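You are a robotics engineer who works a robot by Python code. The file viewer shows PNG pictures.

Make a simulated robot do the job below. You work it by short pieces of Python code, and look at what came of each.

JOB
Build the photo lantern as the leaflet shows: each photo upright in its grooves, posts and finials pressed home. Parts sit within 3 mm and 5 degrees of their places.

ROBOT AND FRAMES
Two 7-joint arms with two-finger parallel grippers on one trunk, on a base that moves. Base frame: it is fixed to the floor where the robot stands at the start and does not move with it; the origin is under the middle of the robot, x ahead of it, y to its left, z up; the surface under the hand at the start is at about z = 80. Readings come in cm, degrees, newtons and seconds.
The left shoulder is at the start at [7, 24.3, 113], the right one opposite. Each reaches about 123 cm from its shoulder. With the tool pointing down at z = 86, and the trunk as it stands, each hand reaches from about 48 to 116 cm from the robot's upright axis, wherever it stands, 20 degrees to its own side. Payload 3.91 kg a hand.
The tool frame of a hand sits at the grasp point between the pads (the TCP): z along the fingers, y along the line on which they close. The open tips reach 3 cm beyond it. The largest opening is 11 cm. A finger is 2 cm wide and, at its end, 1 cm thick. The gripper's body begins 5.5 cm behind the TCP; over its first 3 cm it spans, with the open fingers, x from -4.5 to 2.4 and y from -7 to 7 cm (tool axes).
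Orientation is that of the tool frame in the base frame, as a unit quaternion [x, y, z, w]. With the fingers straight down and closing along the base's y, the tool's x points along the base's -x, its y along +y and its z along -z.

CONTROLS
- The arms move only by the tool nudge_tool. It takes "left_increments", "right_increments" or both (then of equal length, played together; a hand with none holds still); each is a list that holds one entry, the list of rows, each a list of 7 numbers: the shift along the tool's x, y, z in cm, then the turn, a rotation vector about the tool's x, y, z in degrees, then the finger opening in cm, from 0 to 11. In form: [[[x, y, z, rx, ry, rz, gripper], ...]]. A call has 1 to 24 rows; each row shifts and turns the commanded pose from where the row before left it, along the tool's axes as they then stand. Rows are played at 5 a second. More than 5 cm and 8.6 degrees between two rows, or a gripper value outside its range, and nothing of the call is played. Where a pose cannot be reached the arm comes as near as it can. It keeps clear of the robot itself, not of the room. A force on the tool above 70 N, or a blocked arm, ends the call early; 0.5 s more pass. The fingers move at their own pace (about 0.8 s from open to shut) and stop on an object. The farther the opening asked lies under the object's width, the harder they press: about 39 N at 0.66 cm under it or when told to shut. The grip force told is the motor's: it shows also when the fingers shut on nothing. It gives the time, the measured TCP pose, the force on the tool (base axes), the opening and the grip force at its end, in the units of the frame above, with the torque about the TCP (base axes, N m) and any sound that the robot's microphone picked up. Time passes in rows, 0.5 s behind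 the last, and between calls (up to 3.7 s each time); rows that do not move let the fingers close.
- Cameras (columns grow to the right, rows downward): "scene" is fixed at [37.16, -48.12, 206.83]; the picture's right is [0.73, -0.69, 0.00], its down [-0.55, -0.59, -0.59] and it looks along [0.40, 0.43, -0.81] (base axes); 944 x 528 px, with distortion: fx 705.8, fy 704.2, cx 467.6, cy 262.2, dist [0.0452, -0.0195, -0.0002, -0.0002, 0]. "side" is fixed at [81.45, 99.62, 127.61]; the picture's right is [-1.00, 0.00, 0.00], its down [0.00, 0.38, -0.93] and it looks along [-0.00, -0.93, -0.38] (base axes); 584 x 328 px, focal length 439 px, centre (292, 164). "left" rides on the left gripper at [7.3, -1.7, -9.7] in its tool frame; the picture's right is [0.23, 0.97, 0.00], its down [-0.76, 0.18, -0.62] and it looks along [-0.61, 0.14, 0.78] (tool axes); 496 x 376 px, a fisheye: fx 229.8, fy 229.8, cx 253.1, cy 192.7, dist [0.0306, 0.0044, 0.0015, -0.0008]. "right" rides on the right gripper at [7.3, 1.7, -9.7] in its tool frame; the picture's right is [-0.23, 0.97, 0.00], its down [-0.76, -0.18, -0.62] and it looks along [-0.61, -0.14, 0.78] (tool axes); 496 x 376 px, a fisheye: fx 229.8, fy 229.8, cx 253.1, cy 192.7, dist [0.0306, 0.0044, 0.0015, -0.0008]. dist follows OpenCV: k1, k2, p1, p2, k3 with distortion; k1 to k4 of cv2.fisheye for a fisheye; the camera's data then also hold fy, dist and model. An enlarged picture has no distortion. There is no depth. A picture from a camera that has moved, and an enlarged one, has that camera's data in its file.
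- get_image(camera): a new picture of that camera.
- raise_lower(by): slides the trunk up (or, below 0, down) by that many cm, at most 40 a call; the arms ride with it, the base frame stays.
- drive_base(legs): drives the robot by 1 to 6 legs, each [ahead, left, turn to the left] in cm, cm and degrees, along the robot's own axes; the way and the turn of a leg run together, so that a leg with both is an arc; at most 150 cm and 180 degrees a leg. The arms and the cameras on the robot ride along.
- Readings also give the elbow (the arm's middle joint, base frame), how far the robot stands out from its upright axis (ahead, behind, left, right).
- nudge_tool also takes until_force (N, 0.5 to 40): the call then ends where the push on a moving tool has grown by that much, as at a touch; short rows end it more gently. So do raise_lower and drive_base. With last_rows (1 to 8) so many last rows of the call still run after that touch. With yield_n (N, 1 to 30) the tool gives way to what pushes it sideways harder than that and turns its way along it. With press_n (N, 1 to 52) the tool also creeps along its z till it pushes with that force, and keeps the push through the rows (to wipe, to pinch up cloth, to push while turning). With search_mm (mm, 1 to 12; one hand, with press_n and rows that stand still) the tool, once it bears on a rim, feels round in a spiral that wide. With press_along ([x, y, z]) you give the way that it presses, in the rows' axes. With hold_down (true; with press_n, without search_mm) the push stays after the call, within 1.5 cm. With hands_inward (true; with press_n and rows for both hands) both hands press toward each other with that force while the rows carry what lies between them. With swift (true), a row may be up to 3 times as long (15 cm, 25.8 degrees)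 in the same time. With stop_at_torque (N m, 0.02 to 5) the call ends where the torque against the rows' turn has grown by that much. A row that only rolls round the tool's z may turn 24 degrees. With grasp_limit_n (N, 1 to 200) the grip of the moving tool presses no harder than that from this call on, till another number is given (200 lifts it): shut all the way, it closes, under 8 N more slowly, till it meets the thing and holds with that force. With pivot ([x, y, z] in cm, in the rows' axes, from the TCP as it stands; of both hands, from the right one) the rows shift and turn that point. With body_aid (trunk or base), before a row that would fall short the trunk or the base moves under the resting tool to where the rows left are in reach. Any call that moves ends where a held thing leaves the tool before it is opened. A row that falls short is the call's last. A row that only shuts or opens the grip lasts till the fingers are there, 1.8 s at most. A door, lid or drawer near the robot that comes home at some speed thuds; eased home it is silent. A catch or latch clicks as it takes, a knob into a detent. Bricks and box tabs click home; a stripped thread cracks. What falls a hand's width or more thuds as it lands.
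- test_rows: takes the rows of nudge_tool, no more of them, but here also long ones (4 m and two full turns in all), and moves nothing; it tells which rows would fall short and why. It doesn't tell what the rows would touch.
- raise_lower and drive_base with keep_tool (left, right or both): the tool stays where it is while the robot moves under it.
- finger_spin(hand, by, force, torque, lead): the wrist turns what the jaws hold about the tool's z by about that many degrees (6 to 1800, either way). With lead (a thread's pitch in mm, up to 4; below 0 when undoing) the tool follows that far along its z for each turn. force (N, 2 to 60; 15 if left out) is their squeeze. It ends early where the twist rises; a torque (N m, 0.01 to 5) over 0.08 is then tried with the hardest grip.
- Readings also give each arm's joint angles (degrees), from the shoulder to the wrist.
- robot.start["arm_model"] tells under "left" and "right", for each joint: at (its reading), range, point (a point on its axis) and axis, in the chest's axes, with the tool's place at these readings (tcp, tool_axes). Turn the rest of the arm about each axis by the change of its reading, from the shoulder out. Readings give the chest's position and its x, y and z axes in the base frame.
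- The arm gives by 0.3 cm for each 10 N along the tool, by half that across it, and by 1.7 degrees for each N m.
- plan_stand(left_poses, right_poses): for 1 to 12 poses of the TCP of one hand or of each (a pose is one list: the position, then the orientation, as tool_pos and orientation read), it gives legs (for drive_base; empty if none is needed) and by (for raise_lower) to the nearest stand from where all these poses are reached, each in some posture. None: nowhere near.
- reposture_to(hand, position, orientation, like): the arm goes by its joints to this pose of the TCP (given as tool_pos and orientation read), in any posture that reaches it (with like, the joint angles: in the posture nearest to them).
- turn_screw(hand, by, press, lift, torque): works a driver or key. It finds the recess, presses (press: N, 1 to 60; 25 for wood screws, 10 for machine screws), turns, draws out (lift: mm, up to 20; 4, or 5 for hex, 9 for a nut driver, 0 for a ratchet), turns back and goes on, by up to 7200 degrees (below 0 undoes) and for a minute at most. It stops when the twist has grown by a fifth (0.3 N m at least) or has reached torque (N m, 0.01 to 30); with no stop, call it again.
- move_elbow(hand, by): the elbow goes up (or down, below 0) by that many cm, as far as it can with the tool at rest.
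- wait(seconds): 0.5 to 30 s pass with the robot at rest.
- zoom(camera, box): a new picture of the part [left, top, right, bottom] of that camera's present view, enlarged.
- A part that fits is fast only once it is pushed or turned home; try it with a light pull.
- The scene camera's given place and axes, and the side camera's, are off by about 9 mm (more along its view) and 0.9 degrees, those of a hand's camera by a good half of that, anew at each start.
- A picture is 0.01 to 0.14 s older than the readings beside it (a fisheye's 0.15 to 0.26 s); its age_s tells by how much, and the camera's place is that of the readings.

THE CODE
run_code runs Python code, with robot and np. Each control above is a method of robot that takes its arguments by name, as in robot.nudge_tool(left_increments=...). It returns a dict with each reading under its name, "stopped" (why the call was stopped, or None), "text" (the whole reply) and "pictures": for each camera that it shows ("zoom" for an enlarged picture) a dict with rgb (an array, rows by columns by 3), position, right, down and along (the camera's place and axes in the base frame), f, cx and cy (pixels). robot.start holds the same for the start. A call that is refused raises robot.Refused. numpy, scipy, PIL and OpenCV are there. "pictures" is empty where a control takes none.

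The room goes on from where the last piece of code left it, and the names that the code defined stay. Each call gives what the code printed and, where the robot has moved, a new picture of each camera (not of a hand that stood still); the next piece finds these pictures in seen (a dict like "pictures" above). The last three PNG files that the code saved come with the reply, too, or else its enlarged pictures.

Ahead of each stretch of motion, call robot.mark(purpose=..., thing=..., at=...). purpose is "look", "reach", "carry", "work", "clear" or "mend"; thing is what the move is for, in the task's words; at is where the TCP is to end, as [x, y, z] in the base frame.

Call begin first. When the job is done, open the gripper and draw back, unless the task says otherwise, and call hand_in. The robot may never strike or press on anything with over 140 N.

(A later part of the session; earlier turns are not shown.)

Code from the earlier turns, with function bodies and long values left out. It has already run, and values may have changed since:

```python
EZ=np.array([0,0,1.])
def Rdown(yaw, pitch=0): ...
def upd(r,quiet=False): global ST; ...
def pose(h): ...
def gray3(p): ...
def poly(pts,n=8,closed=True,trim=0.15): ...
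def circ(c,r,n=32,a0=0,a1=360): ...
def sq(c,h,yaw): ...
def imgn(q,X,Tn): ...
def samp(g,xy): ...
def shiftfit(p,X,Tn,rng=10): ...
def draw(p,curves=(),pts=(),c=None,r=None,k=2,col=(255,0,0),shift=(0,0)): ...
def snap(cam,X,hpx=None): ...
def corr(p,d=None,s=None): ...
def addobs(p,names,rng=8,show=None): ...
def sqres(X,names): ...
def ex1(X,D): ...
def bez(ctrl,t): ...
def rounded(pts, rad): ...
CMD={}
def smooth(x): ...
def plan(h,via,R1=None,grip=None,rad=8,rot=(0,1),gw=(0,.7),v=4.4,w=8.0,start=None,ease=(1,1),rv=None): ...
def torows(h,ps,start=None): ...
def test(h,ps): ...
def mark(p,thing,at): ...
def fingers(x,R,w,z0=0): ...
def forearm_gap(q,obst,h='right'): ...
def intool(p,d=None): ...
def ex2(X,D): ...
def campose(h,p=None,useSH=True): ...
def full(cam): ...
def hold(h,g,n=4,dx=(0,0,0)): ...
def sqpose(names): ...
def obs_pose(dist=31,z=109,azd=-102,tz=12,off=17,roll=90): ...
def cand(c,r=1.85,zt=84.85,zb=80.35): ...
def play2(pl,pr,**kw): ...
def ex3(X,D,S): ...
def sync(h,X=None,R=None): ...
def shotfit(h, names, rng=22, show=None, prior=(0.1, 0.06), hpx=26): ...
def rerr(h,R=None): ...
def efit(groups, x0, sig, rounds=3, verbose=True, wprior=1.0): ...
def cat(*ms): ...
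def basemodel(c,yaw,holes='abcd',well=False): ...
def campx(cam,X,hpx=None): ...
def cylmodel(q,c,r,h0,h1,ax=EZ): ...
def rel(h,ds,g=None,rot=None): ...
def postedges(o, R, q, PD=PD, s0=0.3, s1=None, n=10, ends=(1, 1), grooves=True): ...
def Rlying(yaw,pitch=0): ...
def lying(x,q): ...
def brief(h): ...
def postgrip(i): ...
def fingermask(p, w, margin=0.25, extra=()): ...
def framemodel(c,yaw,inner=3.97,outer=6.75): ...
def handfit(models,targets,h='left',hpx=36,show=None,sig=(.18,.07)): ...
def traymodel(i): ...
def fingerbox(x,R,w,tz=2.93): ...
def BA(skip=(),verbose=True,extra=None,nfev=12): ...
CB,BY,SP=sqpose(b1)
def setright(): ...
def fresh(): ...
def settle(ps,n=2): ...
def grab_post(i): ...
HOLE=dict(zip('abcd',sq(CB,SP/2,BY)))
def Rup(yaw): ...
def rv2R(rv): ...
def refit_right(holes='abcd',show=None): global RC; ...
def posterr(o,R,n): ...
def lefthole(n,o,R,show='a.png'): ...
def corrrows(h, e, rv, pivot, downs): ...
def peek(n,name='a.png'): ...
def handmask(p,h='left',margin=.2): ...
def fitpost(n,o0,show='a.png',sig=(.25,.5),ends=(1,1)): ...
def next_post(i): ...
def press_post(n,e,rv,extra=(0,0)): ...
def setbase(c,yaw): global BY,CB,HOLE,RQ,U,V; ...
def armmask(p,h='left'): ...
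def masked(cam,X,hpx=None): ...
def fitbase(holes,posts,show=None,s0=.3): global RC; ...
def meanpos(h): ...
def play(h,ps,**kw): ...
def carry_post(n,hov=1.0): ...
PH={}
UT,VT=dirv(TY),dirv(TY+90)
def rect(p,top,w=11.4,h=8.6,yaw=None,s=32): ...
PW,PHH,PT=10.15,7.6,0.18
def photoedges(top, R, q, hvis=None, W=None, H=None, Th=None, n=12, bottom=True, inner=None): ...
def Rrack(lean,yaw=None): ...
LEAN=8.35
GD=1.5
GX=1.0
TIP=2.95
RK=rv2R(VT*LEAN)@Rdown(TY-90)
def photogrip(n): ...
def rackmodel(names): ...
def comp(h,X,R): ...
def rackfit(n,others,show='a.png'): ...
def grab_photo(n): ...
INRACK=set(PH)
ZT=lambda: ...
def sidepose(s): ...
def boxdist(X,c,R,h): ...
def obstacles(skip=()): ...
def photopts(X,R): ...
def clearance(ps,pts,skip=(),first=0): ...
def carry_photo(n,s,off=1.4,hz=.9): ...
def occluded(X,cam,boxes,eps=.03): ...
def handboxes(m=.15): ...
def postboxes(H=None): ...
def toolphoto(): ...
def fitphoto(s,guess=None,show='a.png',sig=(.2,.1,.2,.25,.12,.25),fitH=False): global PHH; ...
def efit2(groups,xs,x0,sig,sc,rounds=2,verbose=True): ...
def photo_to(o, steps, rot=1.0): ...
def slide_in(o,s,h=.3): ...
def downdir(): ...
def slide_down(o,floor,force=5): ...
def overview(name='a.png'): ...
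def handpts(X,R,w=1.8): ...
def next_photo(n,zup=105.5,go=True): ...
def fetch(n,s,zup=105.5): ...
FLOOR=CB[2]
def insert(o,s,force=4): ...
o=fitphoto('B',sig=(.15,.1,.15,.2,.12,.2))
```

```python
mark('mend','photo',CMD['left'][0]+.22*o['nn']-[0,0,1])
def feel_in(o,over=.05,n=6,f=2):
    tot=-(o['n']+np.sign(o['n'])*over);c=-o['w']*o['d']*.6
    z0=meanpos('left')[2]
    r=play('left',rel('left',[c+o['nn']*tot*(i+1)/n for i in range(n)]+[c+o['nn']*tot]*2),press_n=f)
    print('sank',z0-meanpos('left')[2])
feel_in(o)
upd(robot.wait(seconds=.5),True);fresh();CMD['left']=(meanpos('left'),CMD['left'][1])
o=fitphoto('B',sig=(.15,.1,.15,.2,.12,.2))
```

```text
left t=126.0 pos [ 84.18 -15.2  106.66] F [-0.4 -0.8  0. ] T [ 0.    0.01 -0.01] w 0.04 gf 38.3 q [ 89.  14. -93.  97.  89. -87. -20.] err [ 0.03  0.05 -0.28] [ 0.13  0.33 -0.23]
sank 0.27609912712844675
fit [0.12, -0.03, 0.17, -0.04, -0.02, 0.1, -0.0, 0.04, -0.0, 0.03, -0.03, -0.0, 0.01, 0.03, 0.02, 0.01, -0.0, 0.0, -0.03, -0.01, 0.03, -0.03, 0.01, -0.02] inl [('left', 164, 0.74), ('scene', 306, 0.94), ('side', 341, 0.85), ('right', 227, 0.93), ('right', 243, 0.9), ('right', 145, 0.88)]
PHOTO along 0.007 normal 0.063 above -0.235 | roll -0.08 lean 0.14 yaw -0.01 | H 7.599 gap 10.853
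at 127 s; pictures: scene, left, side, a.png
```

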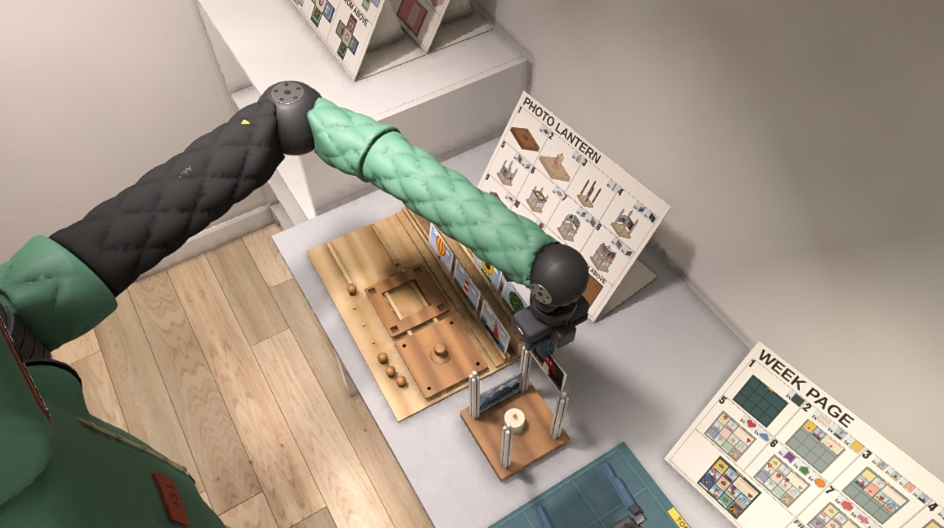

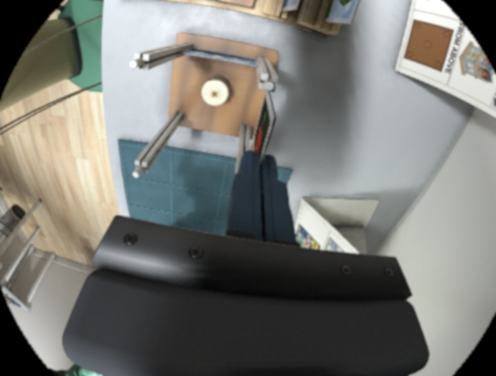

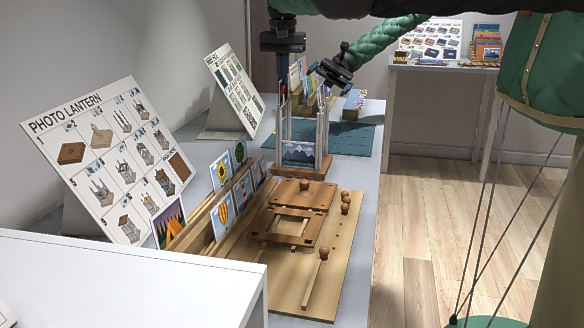

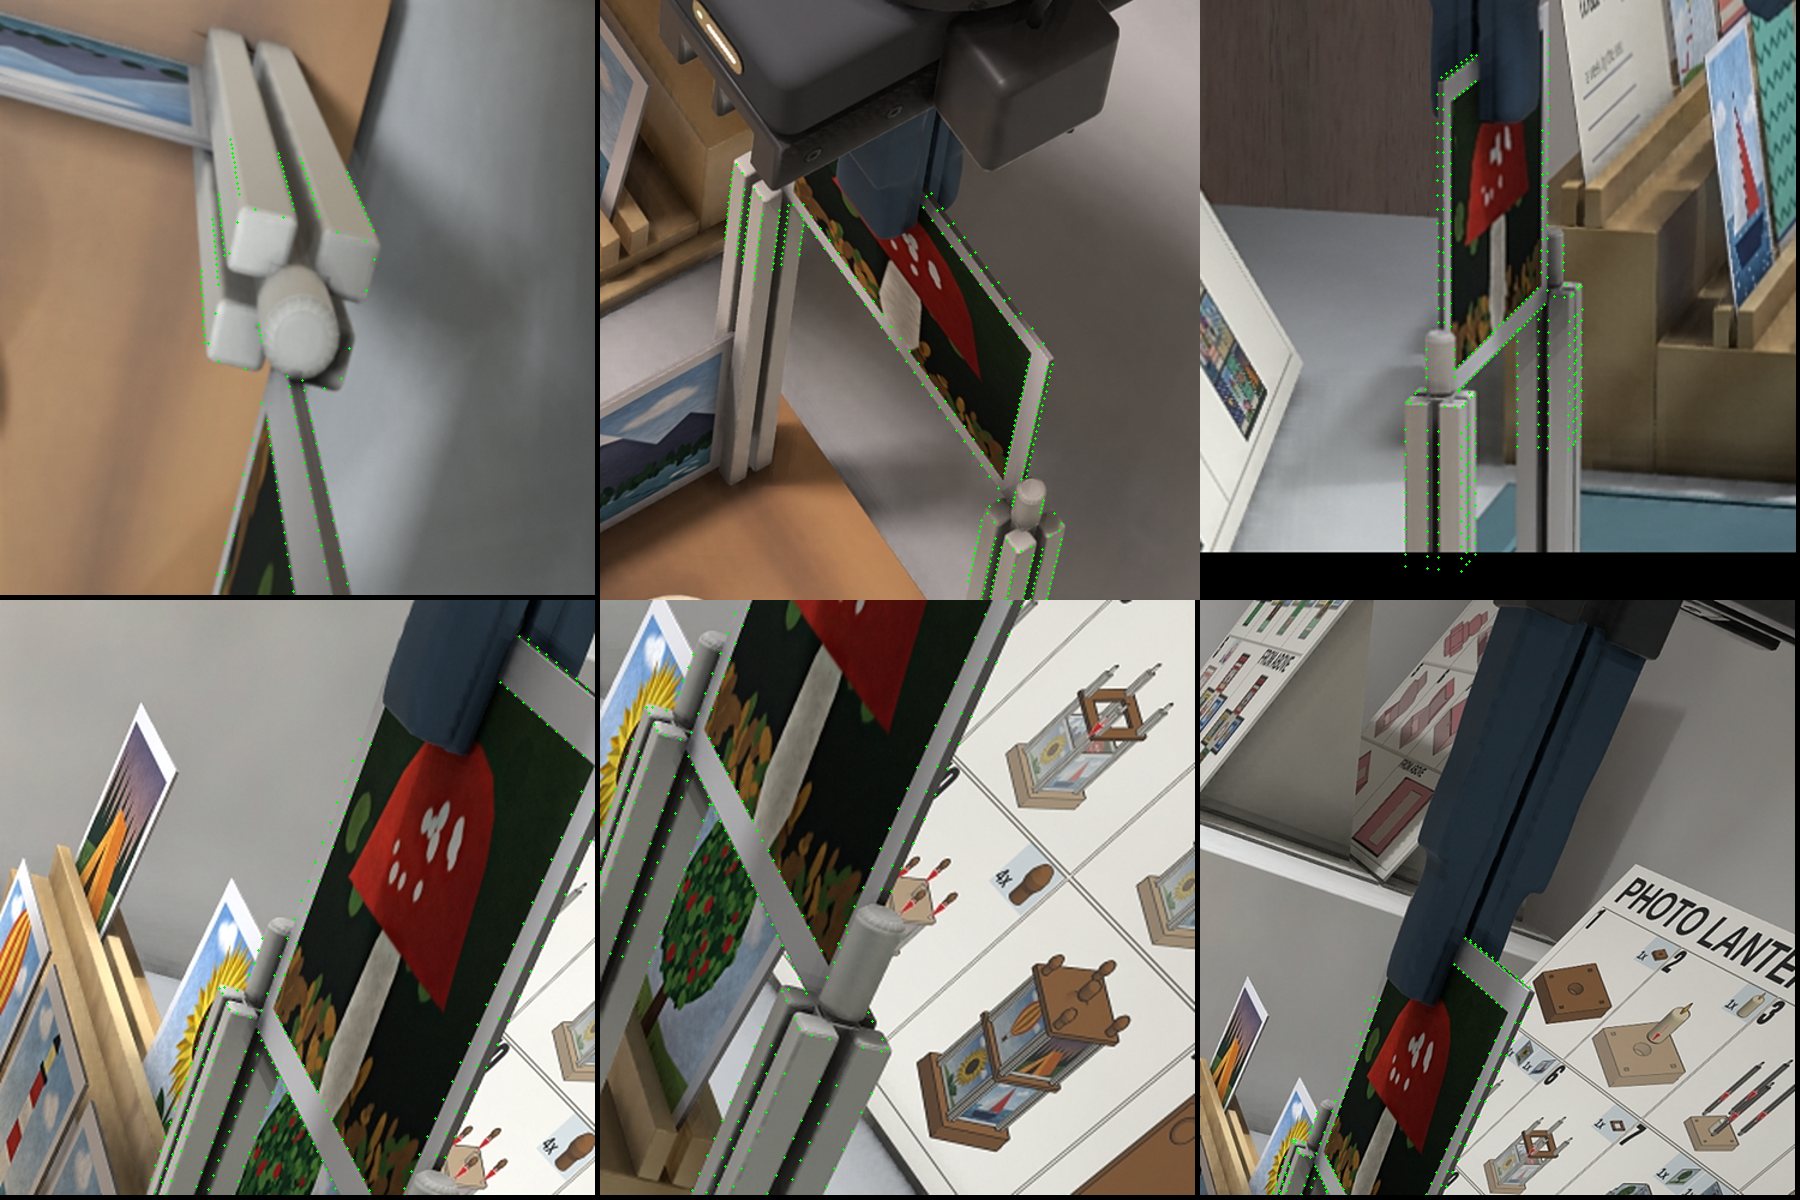

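```python
o['n']+=.04
slide_down(o,FLOOR);overview()
```

```text
left t=133.8 pos [ 84.12 -15.22  91.17] F [-0.6 -0.4 -0.5] T [-0.04  0.   -0.02] w 0.04 gf 38.0 q [  81.   13. -100.   94.   79.  -79.  -21.] err [-0.03 -0.01  0.46] [-0.12  0.09 -0.21]
  >> ["stopped in row 15 (left hand): the force on the tool changed by as much as was asked; the commanded pose now lies on the row's line, as far along as the tool got"]
went 15.43242867087821 of 15.546964387411009
at 134 s; pictures: scene, left, side, a.png
```

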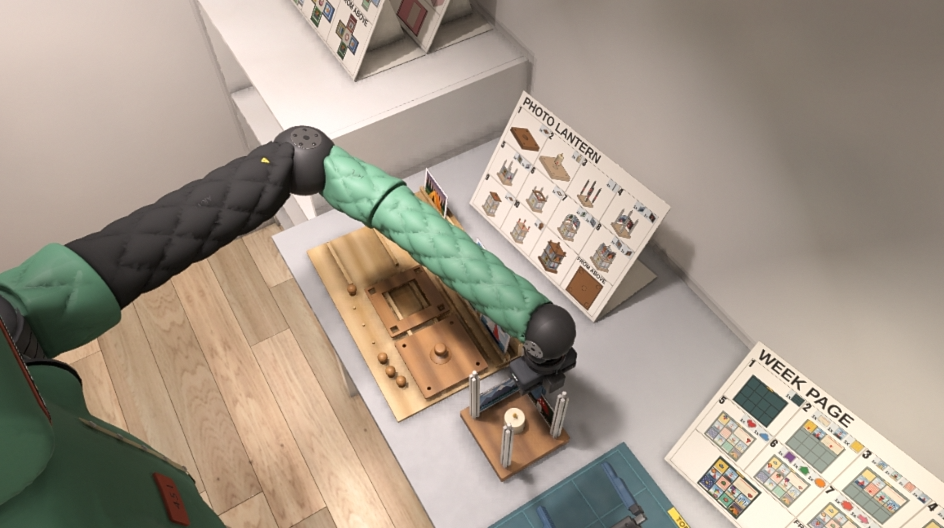

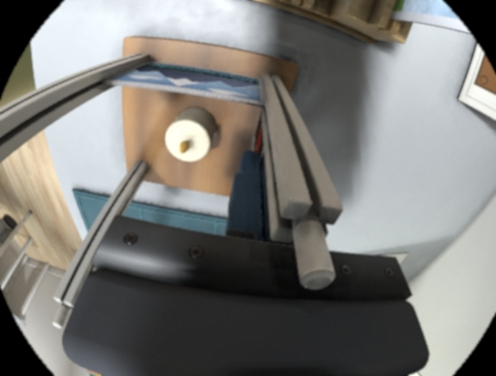

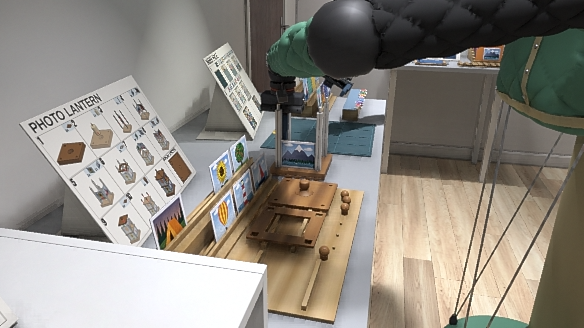

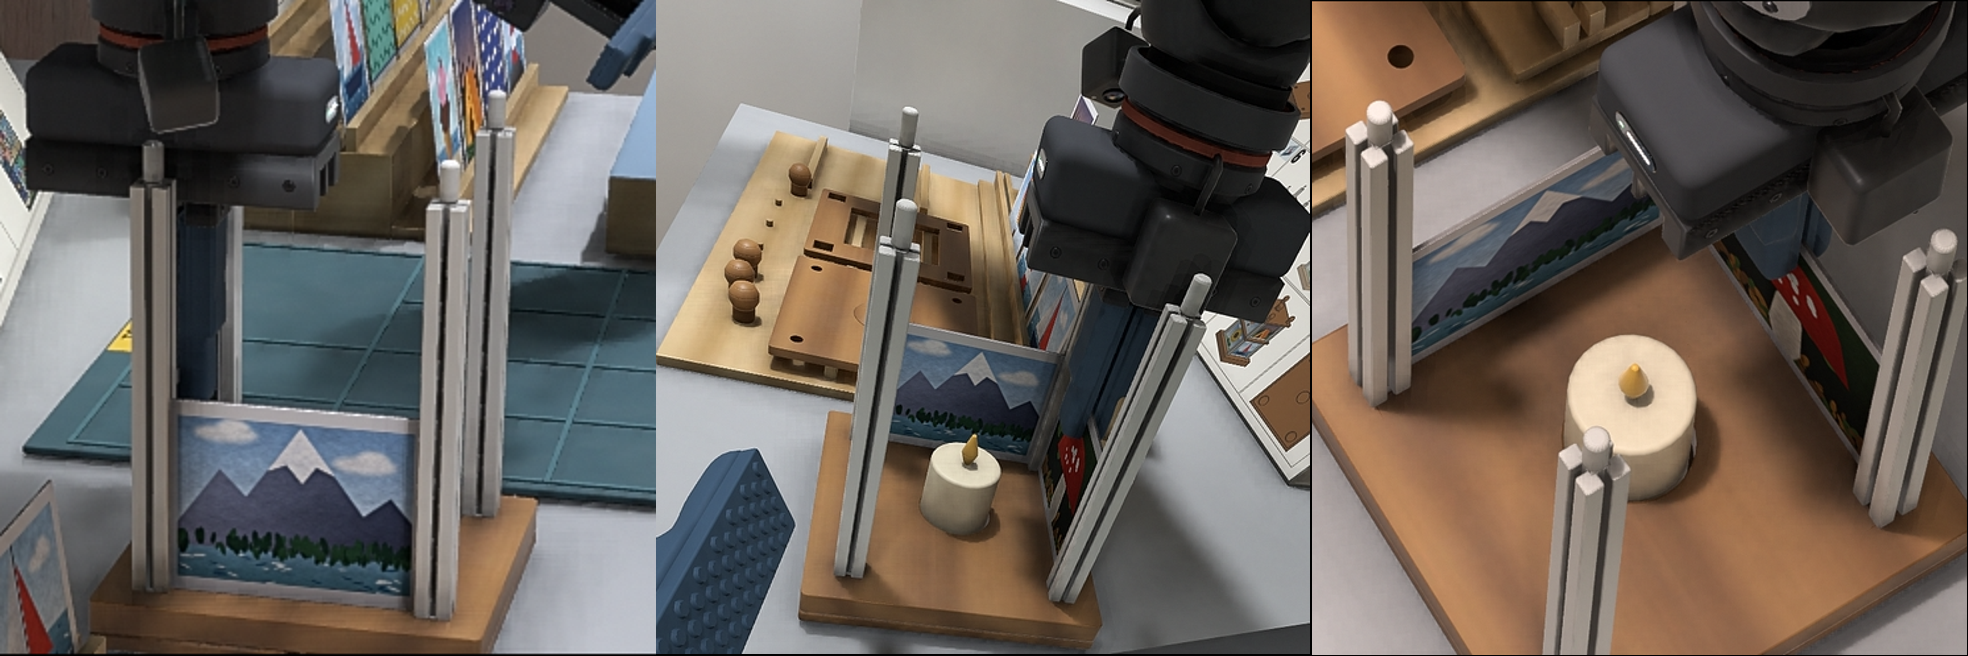

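```python
def obstacles(skip=()):
    O={}
    for n in INRACK-set(skip): R=Rrack(LEAN);O[n]=(PH[n]-R[:,2]*PHH/2,R,np.array([PW/2,.1,PHH/2]))
    for n,h in HOLE.items(): O['post'+n]=(h+[0,0,7.9],Rup(BY),np.array([.68,.68,7.9]));O['pin'+n]=(h+[0,0,16.5],Rup(BY),np.array([.34,.34,.76]))
    return O
def clearance(ps,pts,skip=(),first=0):
    O=obstacles(skip);out=[];mn=99
    for (X0,R0,_),(X1,R1,_) in list(zip(ps[:-1],ps[1:]))[first:]:
        Pn=np.vstack([pts(X0,R0)*(1-s)+pts(X1,R1)*s for s in(.17,.33,.5,.67,.83,1)])
        d={k:boxdist(Pn,*o).min() for k,o in O.items()};k=min(d,key=d.get);out.append('%s %.1f'%(k,d[k]));mn=min(mn,d[k])
    print(' '.join(out));assert mn>.7,'too close'
def photopts(X,R):
    g=np.array([[a,0,b] for a in np.linspace(-PW/2,PW/2,21)-GX for b in np.linspace(0,PHH,7)+TIP-GD]);return X+g@R.T
def carry_photo(n,s,off=1.4,hz=.9,start=None):
    x,R=start or CMD['left'];m,nrm_,Rt=sidepose(s);sg=-1 if s in 'FR' else 1
    t=m+sg*off*nrm_+GX*Rt[:,0];t[2]=ZT()+hz+PHH+TIP-GD
    up=x-RK[:,2]*6.5;top=up.copy();top[2]=t[2]+3.4;top=top-2.5*UT-2*VT
    via=[up,top,t+[0,0,3.8]+(1.0*sg*nrm_),t]
    turn=s in 'LR'
    ps=plan('left',via,Rt,rad=[2.5,7,2.8],rot=(.33,.88) if turn else (.25,.7),w=7.8,start=(x,R))
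    clearance([(x,R,0)]+ps,photopts,[n]);return ps,t
def fetch(n,s,zup=105.5):
    carry_photo(n,s,start=(photogrip(n),RK))
    next_photo(n,zup)
    fitbase('','abcd',s0=9.5)
    grab_photo(n)
    CMD['left']=(photogrip(n),CMD['left'][1])
    ps,t=carry_photo(n,s)
    m,nr,Rt=sidepose(s);end=m+GX*Rt[:,0];end[2]=FLOOR+PHH+TIP-GD
    mark('carry','photo',end)
    play('left',settle(ps));INRACK.discard(n)
    return fitphoto(s)
o=fetch('sun','F')
```

```text
tree 1.2 tree 1.2 tree 1.1 tree 3.8 tree 7.6 tree 9.9 pinc 6.5 pinc 4.0 pinc 3.9 pinc 5.0 pind 4.0 pind 1.5 pind 1.1
postb 1.3 pinc 1.7 postc 3.0 pinc 2.6 pinc 2.7 pinc 2.9 pinc 5.4 tree 8.6 tree 8.5 sun 8.1 sun 5.9 sun 3.4 sun 2.5
left t=134.6 pos [ 84.04 -15.32  91.2 ] F [ 0.5  0.1 -0.9] T [-0.01 -0.01 -0.01] w 1.83 gf 0.0 q [  80.   13. -100.   94.   79.  -79.  -21.] err [-0.08 -0.04 -0.01] [-0.11  0.19 -0.22]
left t=137.7 pos [98.42 11.83 97.64] F [ 0.1 -0.4 -0.5] T [ 0.03 -0.01 -0.02] w 1.83 gf 0.1 q [ 84.  31. -95.  84.  91. -87. -51.] err [-0.04  0.04 -0.04] [-0.3   0.04 -0.18]
fit [0.164, -0.05, 0.102, 0.021, 0.038, 0.023] sd [0.012, 0.017, 0.031, 0.044, 0.042, 0.041] inl [('left', 93, 0.97), ('left', 157, 0.94), ('left', 121, 0.92)]
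vis err [ 0.1  -0.02  0.09] [-0.28  0.08 -0.16]
fit [0.1, 0.038, 0.219, 0.008, -0.019, -0.005, -0.004, -0.011, 0.004] sd [0.006, 0.006, 0.03, 0.016, 0.017, 0.019, 0.026, 0.026, 0.025] inl [('scene', 339, 0.87), ('side', 429, 0.71), ('right', 236, 0.81), ('right', 401, 0.84)]
[ 78.73 -14.94  82.21] -12.888061892962355
left t=139.9 pos [97.8  11.94 94.5 ] F [-1.1  0.6  1.6] T [ 0.09  0.13 -0.03] w 0.02 gf 38.1 q [ 82.  31. -96.  84.  89. -86. -51.] err [-0.04 -0.05  0.01] [-0.03  0.19 -0.38]
tree 1.3 tree 1.2 tree 1.1 tree 3.7 tree 7.5 tree 9.8 pinc 6.5 pinc 4.0 pinc 3.8 pinc 5.0 pind 4.0 pind 1.5 pind 1.1
left t=143.1 pos [ 74.87 -13.13 107.8 ] F [ 0.  -0.1 -0.1] T [-0.02 -0.01  0.06] w 0.02 gf 38.2 q [ 90.  18. -93. 111.  88. -87. -10.] err [-0.21 -0.1  -0.16] [-0.02 -0.03 -0.19]
fit [0.15, -0.14, 0.14, 0.27, -0.14, 0.18, -0.02, 0.01, -0.01, -0.01, 0.0, -0.0, 0.17, 0.11, -0.07, 0.01, 0.01, 0.0, -0.01, -0.0, 0.0, -0.04, 0.0, -0.01] inl [('left', 157, 0.64), ('scene', 319, 0.97), ('side', 360, 0.76), ('right', 229, 0.8), ('right', 253, 0.73), ('right', 182, 0.85)]
PHOTO along -0.058 normal -1.321 above 0.896 | roll -0.28 lean 0.16 yaw -0.11 | H 7.600 gap 10.836
at 143 s; pictures: scene, left, side, a.png
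```

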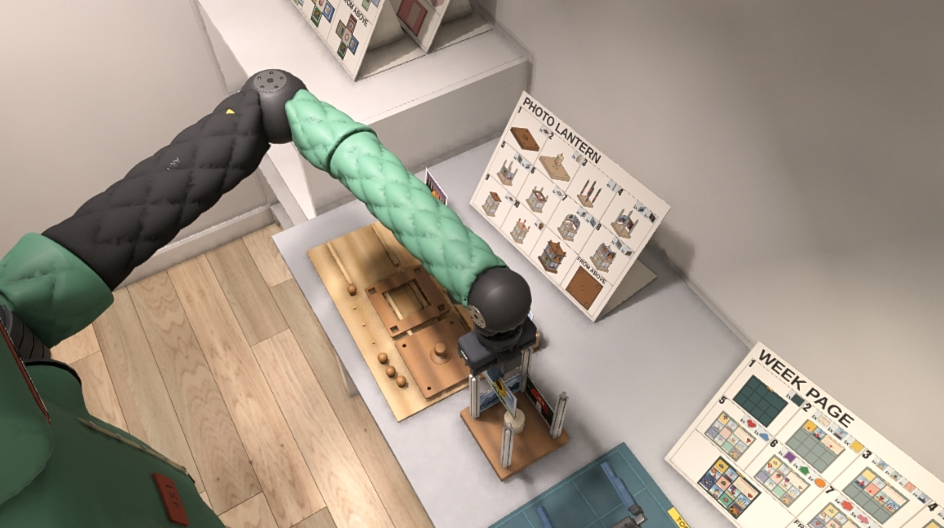

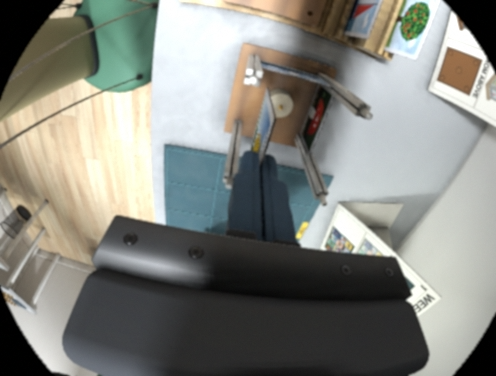

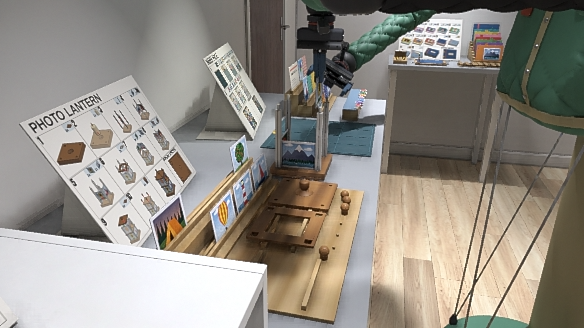

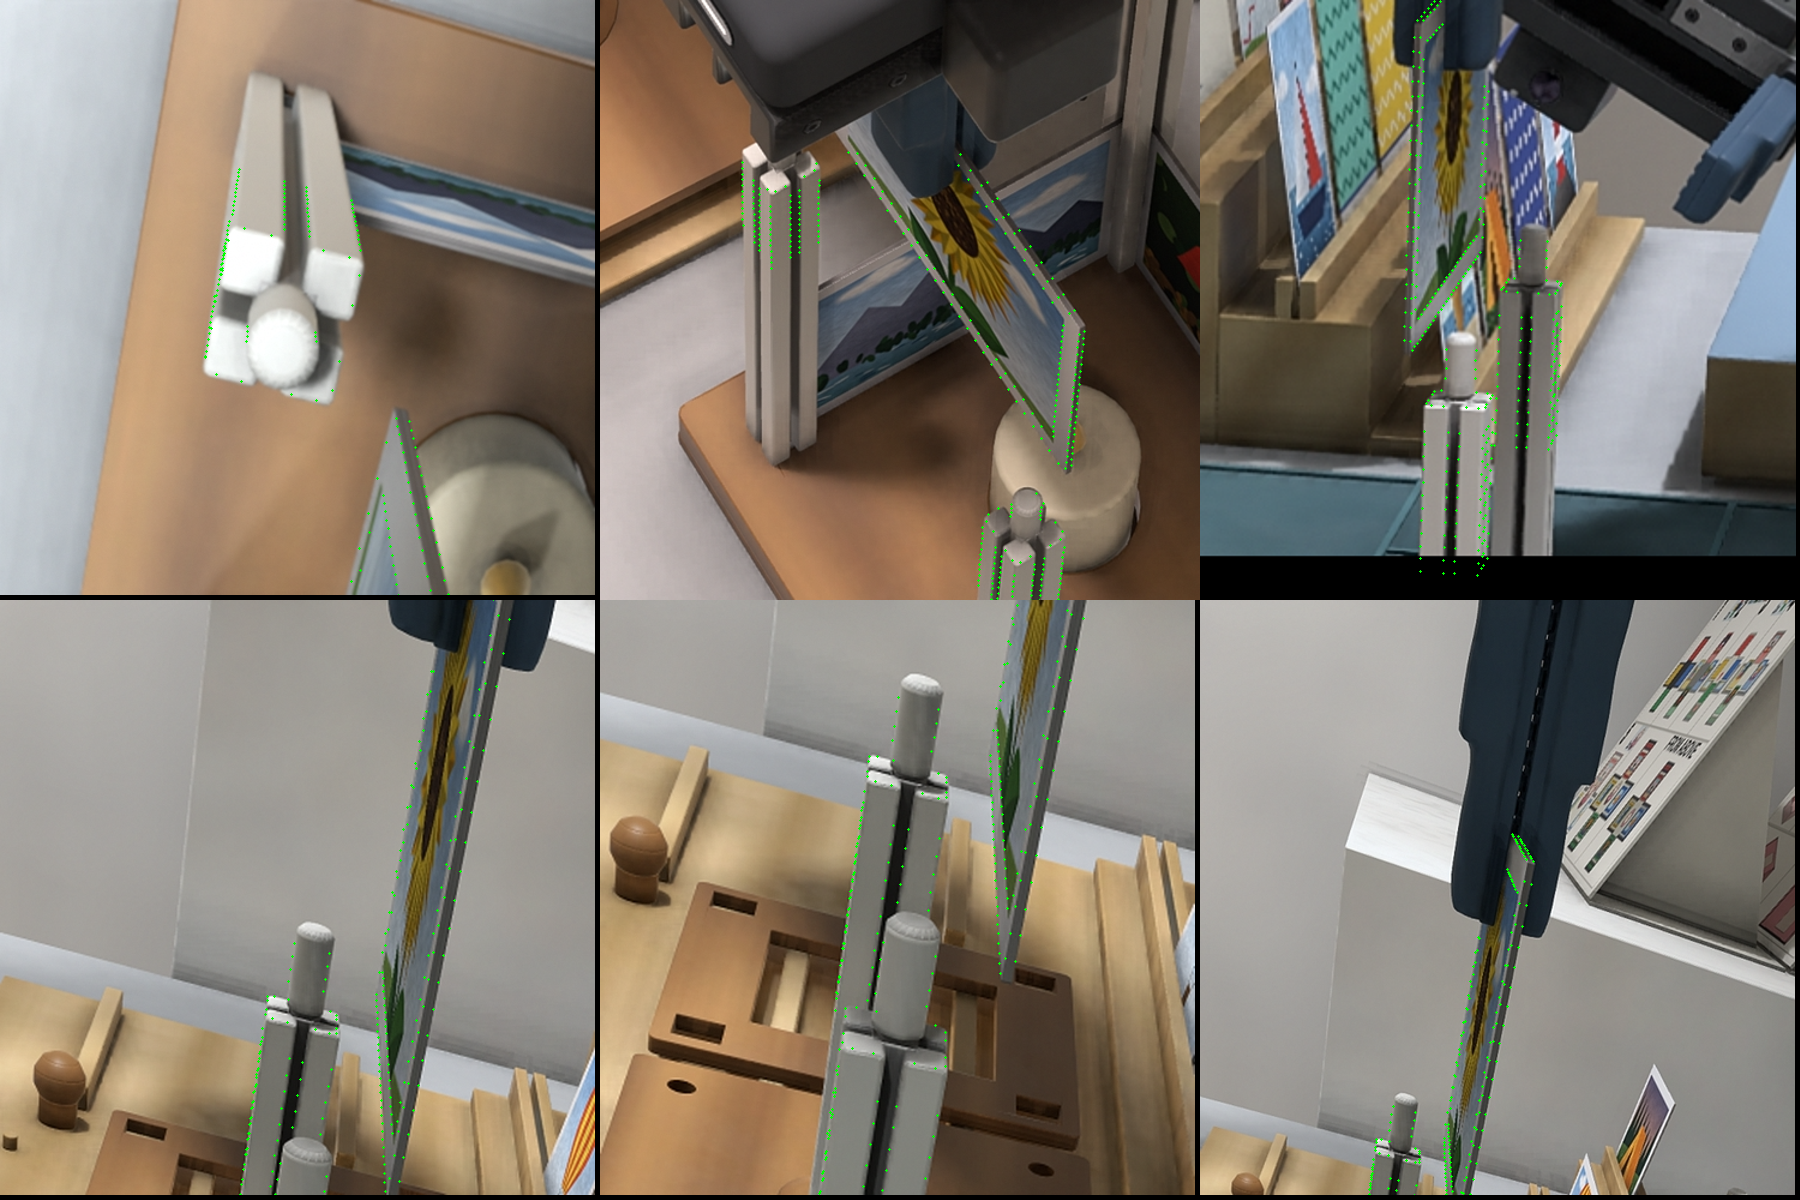

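```python
def approach(o,s,nend=.24,h=.1):
    n0=o['n'];ne=np.sign(n0)*nend
    ps=photo_to(o,[(n0*.65+ne*.35,o['z']*.5+h*.5+.05),(n0*.3+ne*.7,h+.17),(n0*.08+ne*.92,h+.05),(ne,h),(ne,h),(ne,h)])
    play('left',ps)
    return fitphoto(s,sig=(.15,.1,.15,.2,.12,.2),show=None)
def enter(o,s):
    x=CMD['left'][0];mark('work','photo',x-o['n']*o['nn']-[0,0,o['bot'][2]-FLOOR])
    feel_in(o,over=.02,n=max(3,int(abs(o['n'])/.04)+1))
    upd(robot.wait(seconds=.5),True);fresh();CMD['left']=(meanpos('left'),CMD['left'][1])
    return fitphoto(s,sig=(.15,.1,.15,.2,.12,.2))
o=approach(o,'F')
o=enter(o,'F')
```

```text
left t=144.4 pos [ 73.81 -12.75 107.08] F [0.5 0.4 0. ] T [ 0.05 -0.03  0.  ] w 0.02 gf 38.5 q [ 90.  18. -94. 112.  88. -87.  -9.] err [-0.06  0.1  -0.13] [ 0.05  0.22 -0.22]
fit [-0.1, 0.03, 0.17, 0.31, -0.08, -0.5, -0.01, -0.0, -0.0, -0.02, -0.0, -0.0, -0.12, -0.14, 0.0, 0.03, 0.02, 0.02, -0.0, 0.0, -0.0, -0.02, 0.0, -0.02] inl [('left', 171, 0.5), ('scene', 295, 0.91), ('side', 331, 0.71), ('right', 207, 0.68), ('right', 223, 0.64), ('right', 160, 0.87)]
PHOTO along 0.062 normal -0.293 above 0.116 | roll -0.03 lean -0.30 yaw -0.71 | H 7.599 gap 10.851
left t=146.8 pos [ 73.54 -12.69 106.4 ] F [ 1.  -0.2  0.1] T [-0.06 -0.01 -0.02] w 0.02 gf 37.7 q [ 89.  18. -94. 112.  87. -86.  -9.] err [-0.1   0.06 -0.8 ] [-0.    0.31 -0.31]
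sank 0.6718015396692749
fit [-0.06, 0.01, 0.29, 0.12, -0.1, -0.59, -0.02, 0.02, 0.02, -0.0, -0.0, -0.0, 0.03, -0.04, 0.07, 0.0, 0.02, -0.01, 0.01, -0.0, 0.0, -0.0, -0.01, -0.02] inl [('left', 165, 0.72), ('scene', 273, 0.84), ('side', 320, 0.7), ('right', 229, 0.61), ('right', 244, 0.59), ('right', 155, 0.82)]
PHOTO along -0.055 normal 0.102 above -0.437 | roll 0.07 lean -0.36 yaw -0.90 | H 7.599 gap 10.821
at 147 s; pictures: scene, left, side, a.png
```

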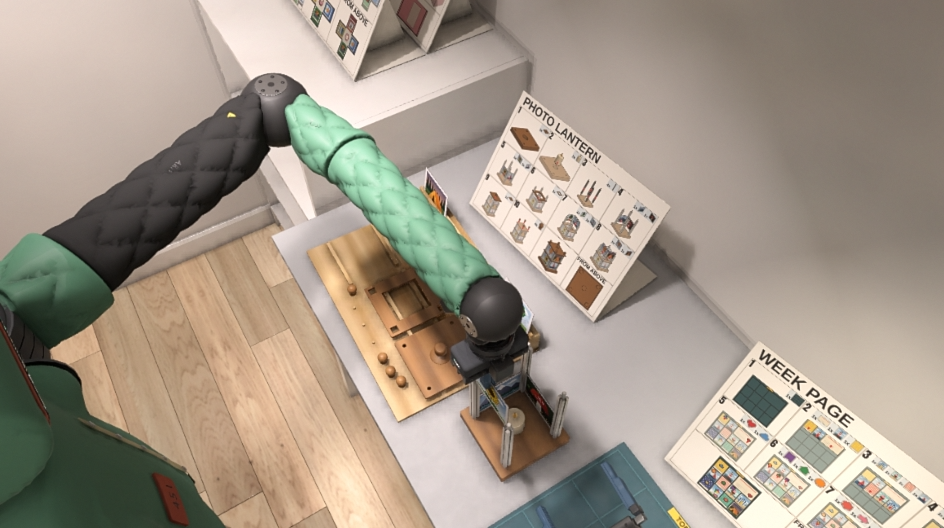

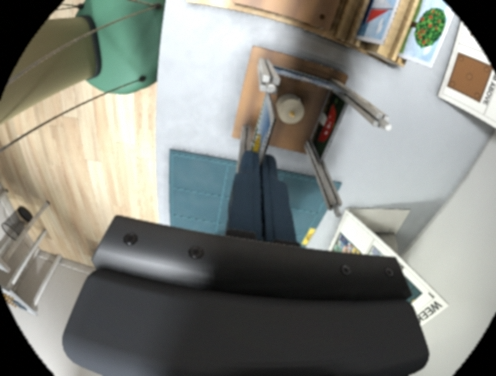

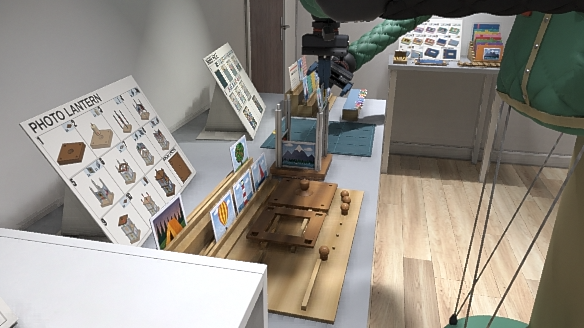

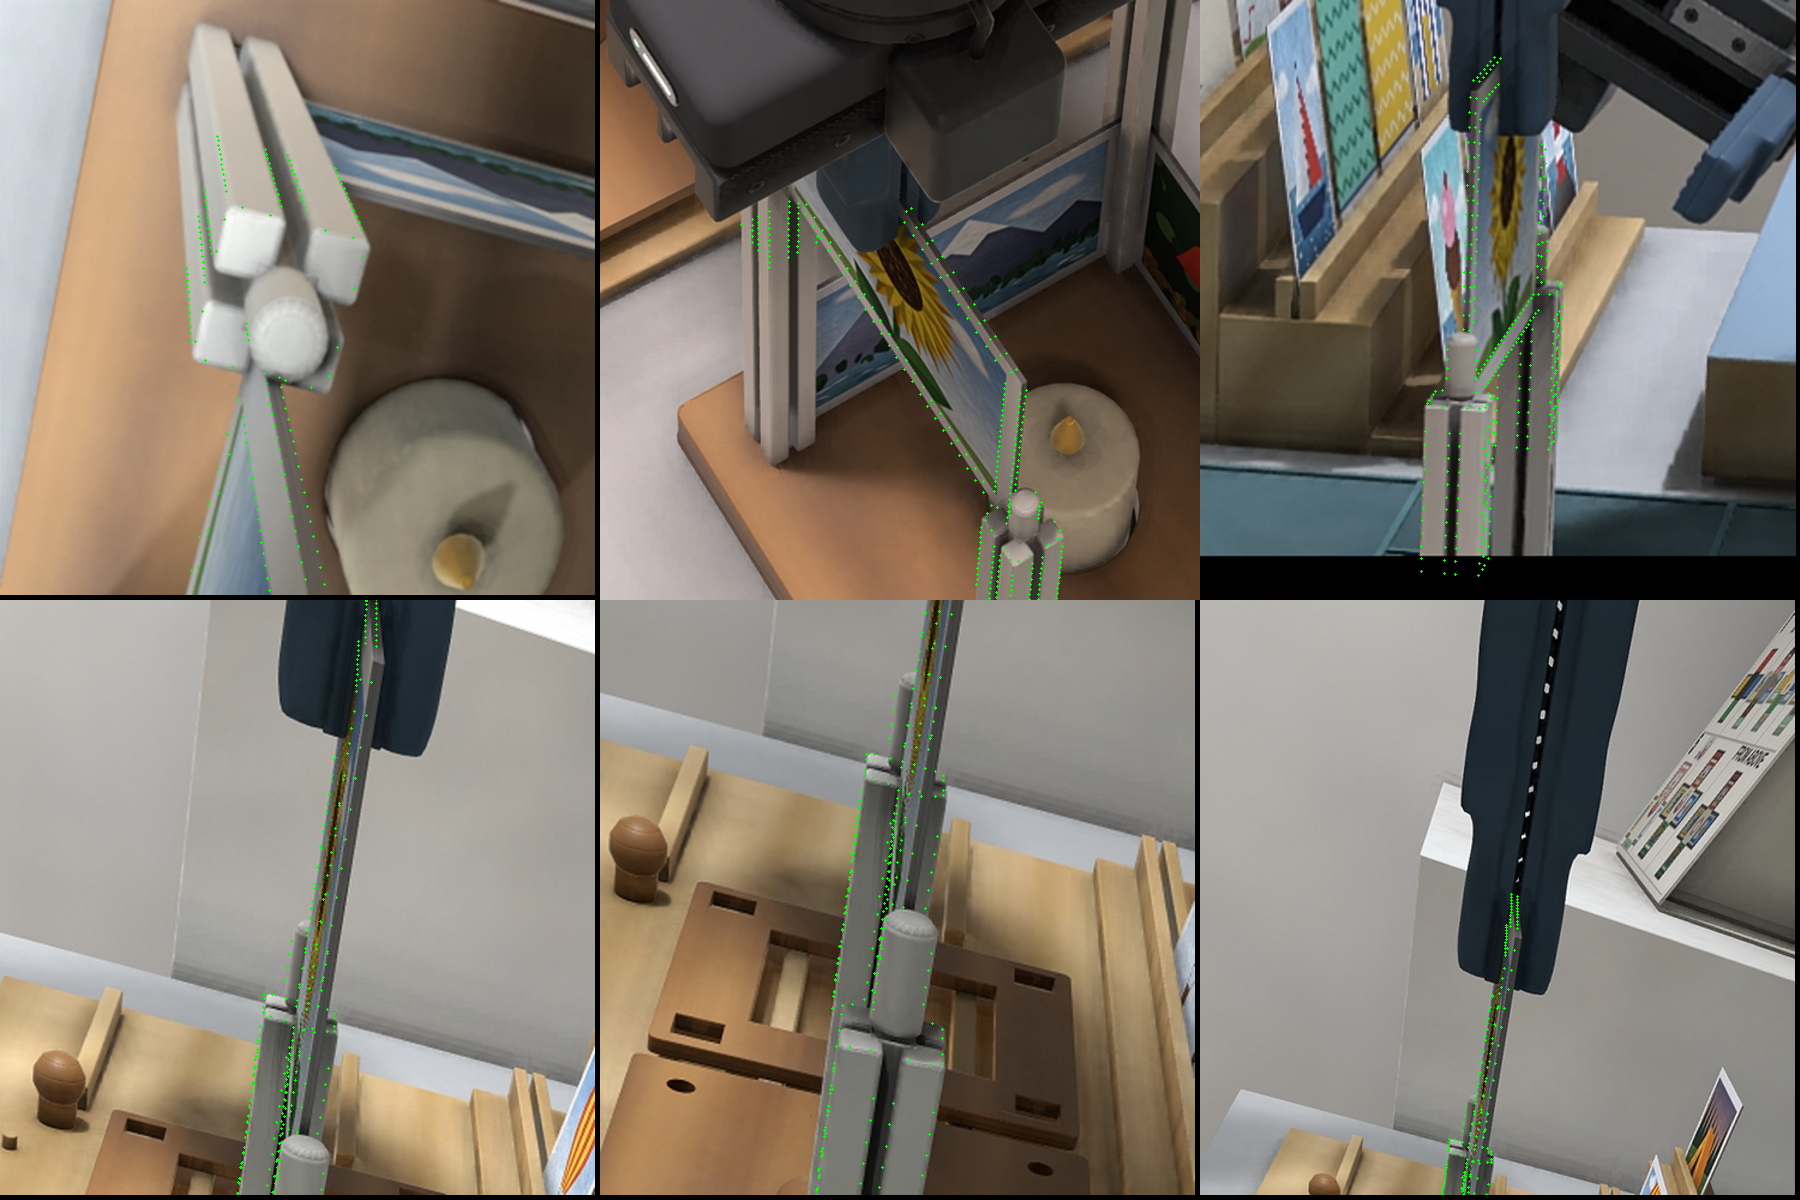

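```python
o['n']=.07;o['w']=0;o['bot'][2]-=.1
slide_down(o,FLOOR);overview()
```

```text
left t=154.6 pos [ 73.64 -12.79  91.08] F [-0.7 -0.2  2.4] T [0.08 0.03 0.  ] w 0.02 gf 38.6 q [  80.   17. -102.  108.   76.  -79.  -10.] err [ 0.03 -0.08  0.36] [ 0.05  0.06 -0.19]
  >> ["stopped in row 14 (left hand): the force on the tool changed by as much as was asked; the commanded pose now lies on the row's line, as far along as the tool got"]
went 15.25948167282715 of 15.272646695475572
at 155 s; pictures: scene, left, side, a.png
```

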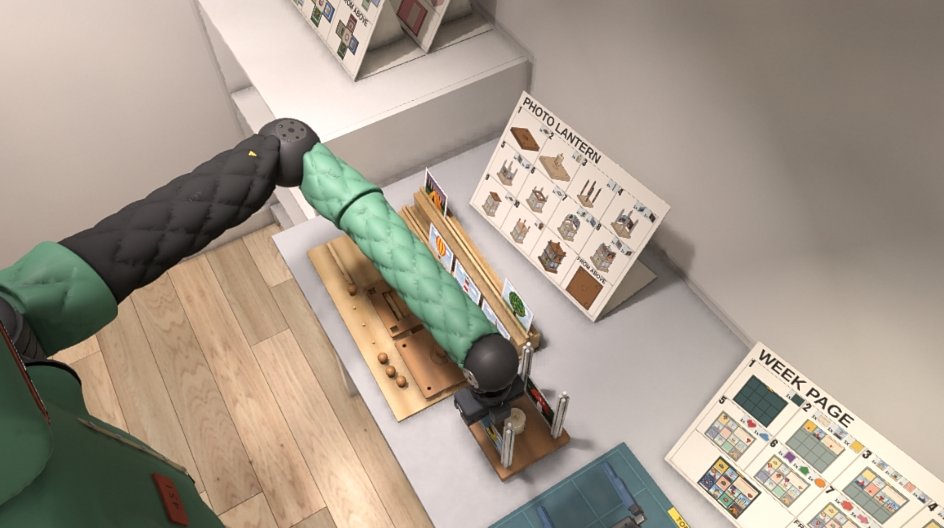

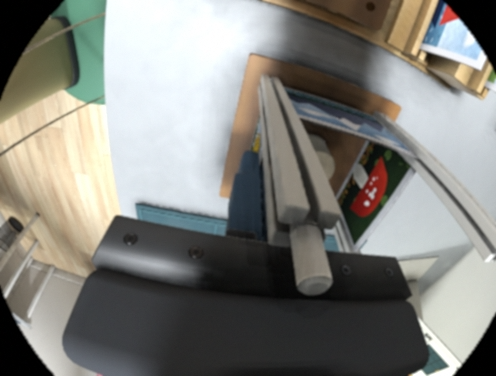

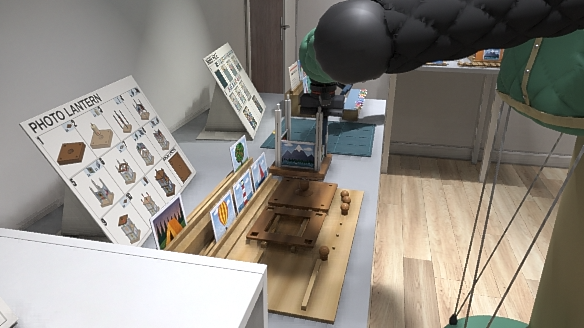

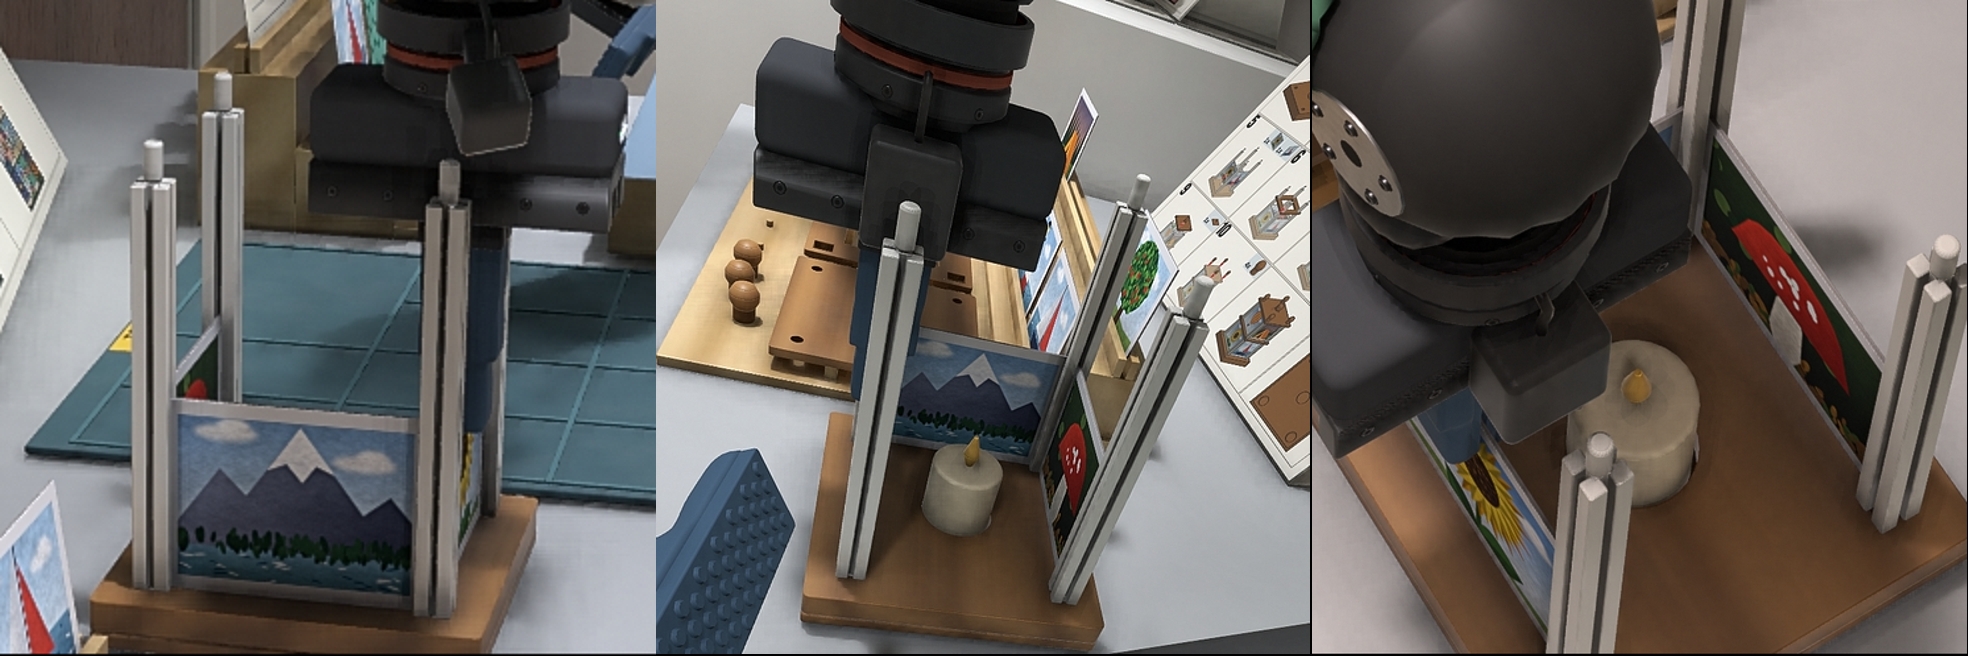

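```python
_fp=fitphoto
def fitphoto(s,guess=None,show='a.png',sig=(.2,.1,.2,.25,.1,.1),fitH=False):
    return _fp(s,guess,show,tuple(sig[:4])+(.1,.1),fitH)
o=fetch('boat','R')
```

```text
light 1.2 light 1.3 light 1.4 light 4.2 postc 5.0 pinc 4.3 pinc 3.7 pinc 3.3 pinc 3.1 pinc 3.0 pinc 2.9 pinc 2.9 pinc 3.0 pinc 3.4 pind 4.0 pinb 4.4 pinb 1.5 pina 1.1
posta 1.2 pind 1.8 postd 3.0 pind 2.6 pind 2.6 pind 3.4 pinc 4.0 pinc 6.4 tree 6.0 tree 2.6 tree 2.3 tree 2.3
left t=155.2 pos [ 73.64 -12.76  91.07] F [ 0.1  0.3 -0.9] T [ 0.01 -0.02  0.02] w 1.84 gf 0.1 q [  80.   17. -102.  108.   76.  -79.  -10.] err [-0.    0.03 -0.01] [ 0.12  0.13 -0.18]
left t=158.1 pos [90.7   1.89 93.76] F [-0.1 -0.2  0. ] T [ 0.03 -0.03 -0.04] w 1.84 gf 0.1 q [ 82.  27. -98.  92.  89. -84. -38.] err [-0.12  0.07  0.03] [0.14 0.11 0.03]
fit [0.03, -0.172, 0.07, -0.032, 0.044, 0.033] sd [0.011, 0.013, 0.014, 0.046, 0.039, 0.034] inl [('left', 131, 0.94), ('left', 91, 1.0), ('left', 58, 0.79)]
vis err [-0.09 -0.02  0.09] [0.11 0.15 0.06]
fit [0.08, -0.086, 0.013, 0.002, 0.016, 0.004, 0.0, -0.011, 0.009] sd [0.006, 0.006, 0.03, 0.016, 0.017, 0.018, 0.026, 0.026, 0.025] inl [('scene', 345, 0.83), ('side', 425, 0.71), ('right', 236, 0.8), ('right', 356, 0.84)]
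[ 78.81 -15.02  82.21] -12.874802309918945
left t=160.3 pos [90.28  2.17 90.46] F [-2.6  0.  -0.1] T [ 0.    0.16 -0.07] w 0.02 gf 38.5 q [ 80.  26. -98.  91.  87. -82. -38.] err [-0.16  0.05  0.04] [ 0.07  0.35 -0.02]
light 1.3 light 1.3 light 1.4 light 4.2 postc 5.1 pinc 4.4 pinc 3.7 pinc 3.3 pinc 3.1 pinc 3.0 pinc 2.9 pinc 2.9 pinc 3.0 pinc 3.4 pind 4.0 pinb 4.4 pinb 1.5 pina 1.1
left t=164.7 pos [ 76.91 -18.72 107.84] F [-0.7  0.5  0.3] T [-0.01 -0.02  0.  ] w 0.02 gf 38.5 q [ 93.  12. -96. 104.  92. -84.  79.] err [ 0.04 -0.04 -0.15] [-0.2   0.12 -0.31]
fit [0.19, -0.05, 0.19, -0.02, -0.07, 0.15, -0.01, 0.02, -0.03, 0.02, -0.02, 0.0, -0.1, 0.11, -0.07, 0.04, 0.01, 0.03, -0.02, -0.0, 0.01, -0.02, 0.01, -0.03] inl [('left', 125, 0.78), ('scene', 328, 0.8), ('side', 421, 0.69), ('right', 110, 0.78), ('right', 108, 0.88), ('right', 112, 0.95)]
PHOTO along 0.106 normal -1.377 above 0.933 | roll 0.09 lean -0.15 yaw -0.20 | H 7.603 gap 10.864
at 165 s; pictures: scene, left, side, a.png
```

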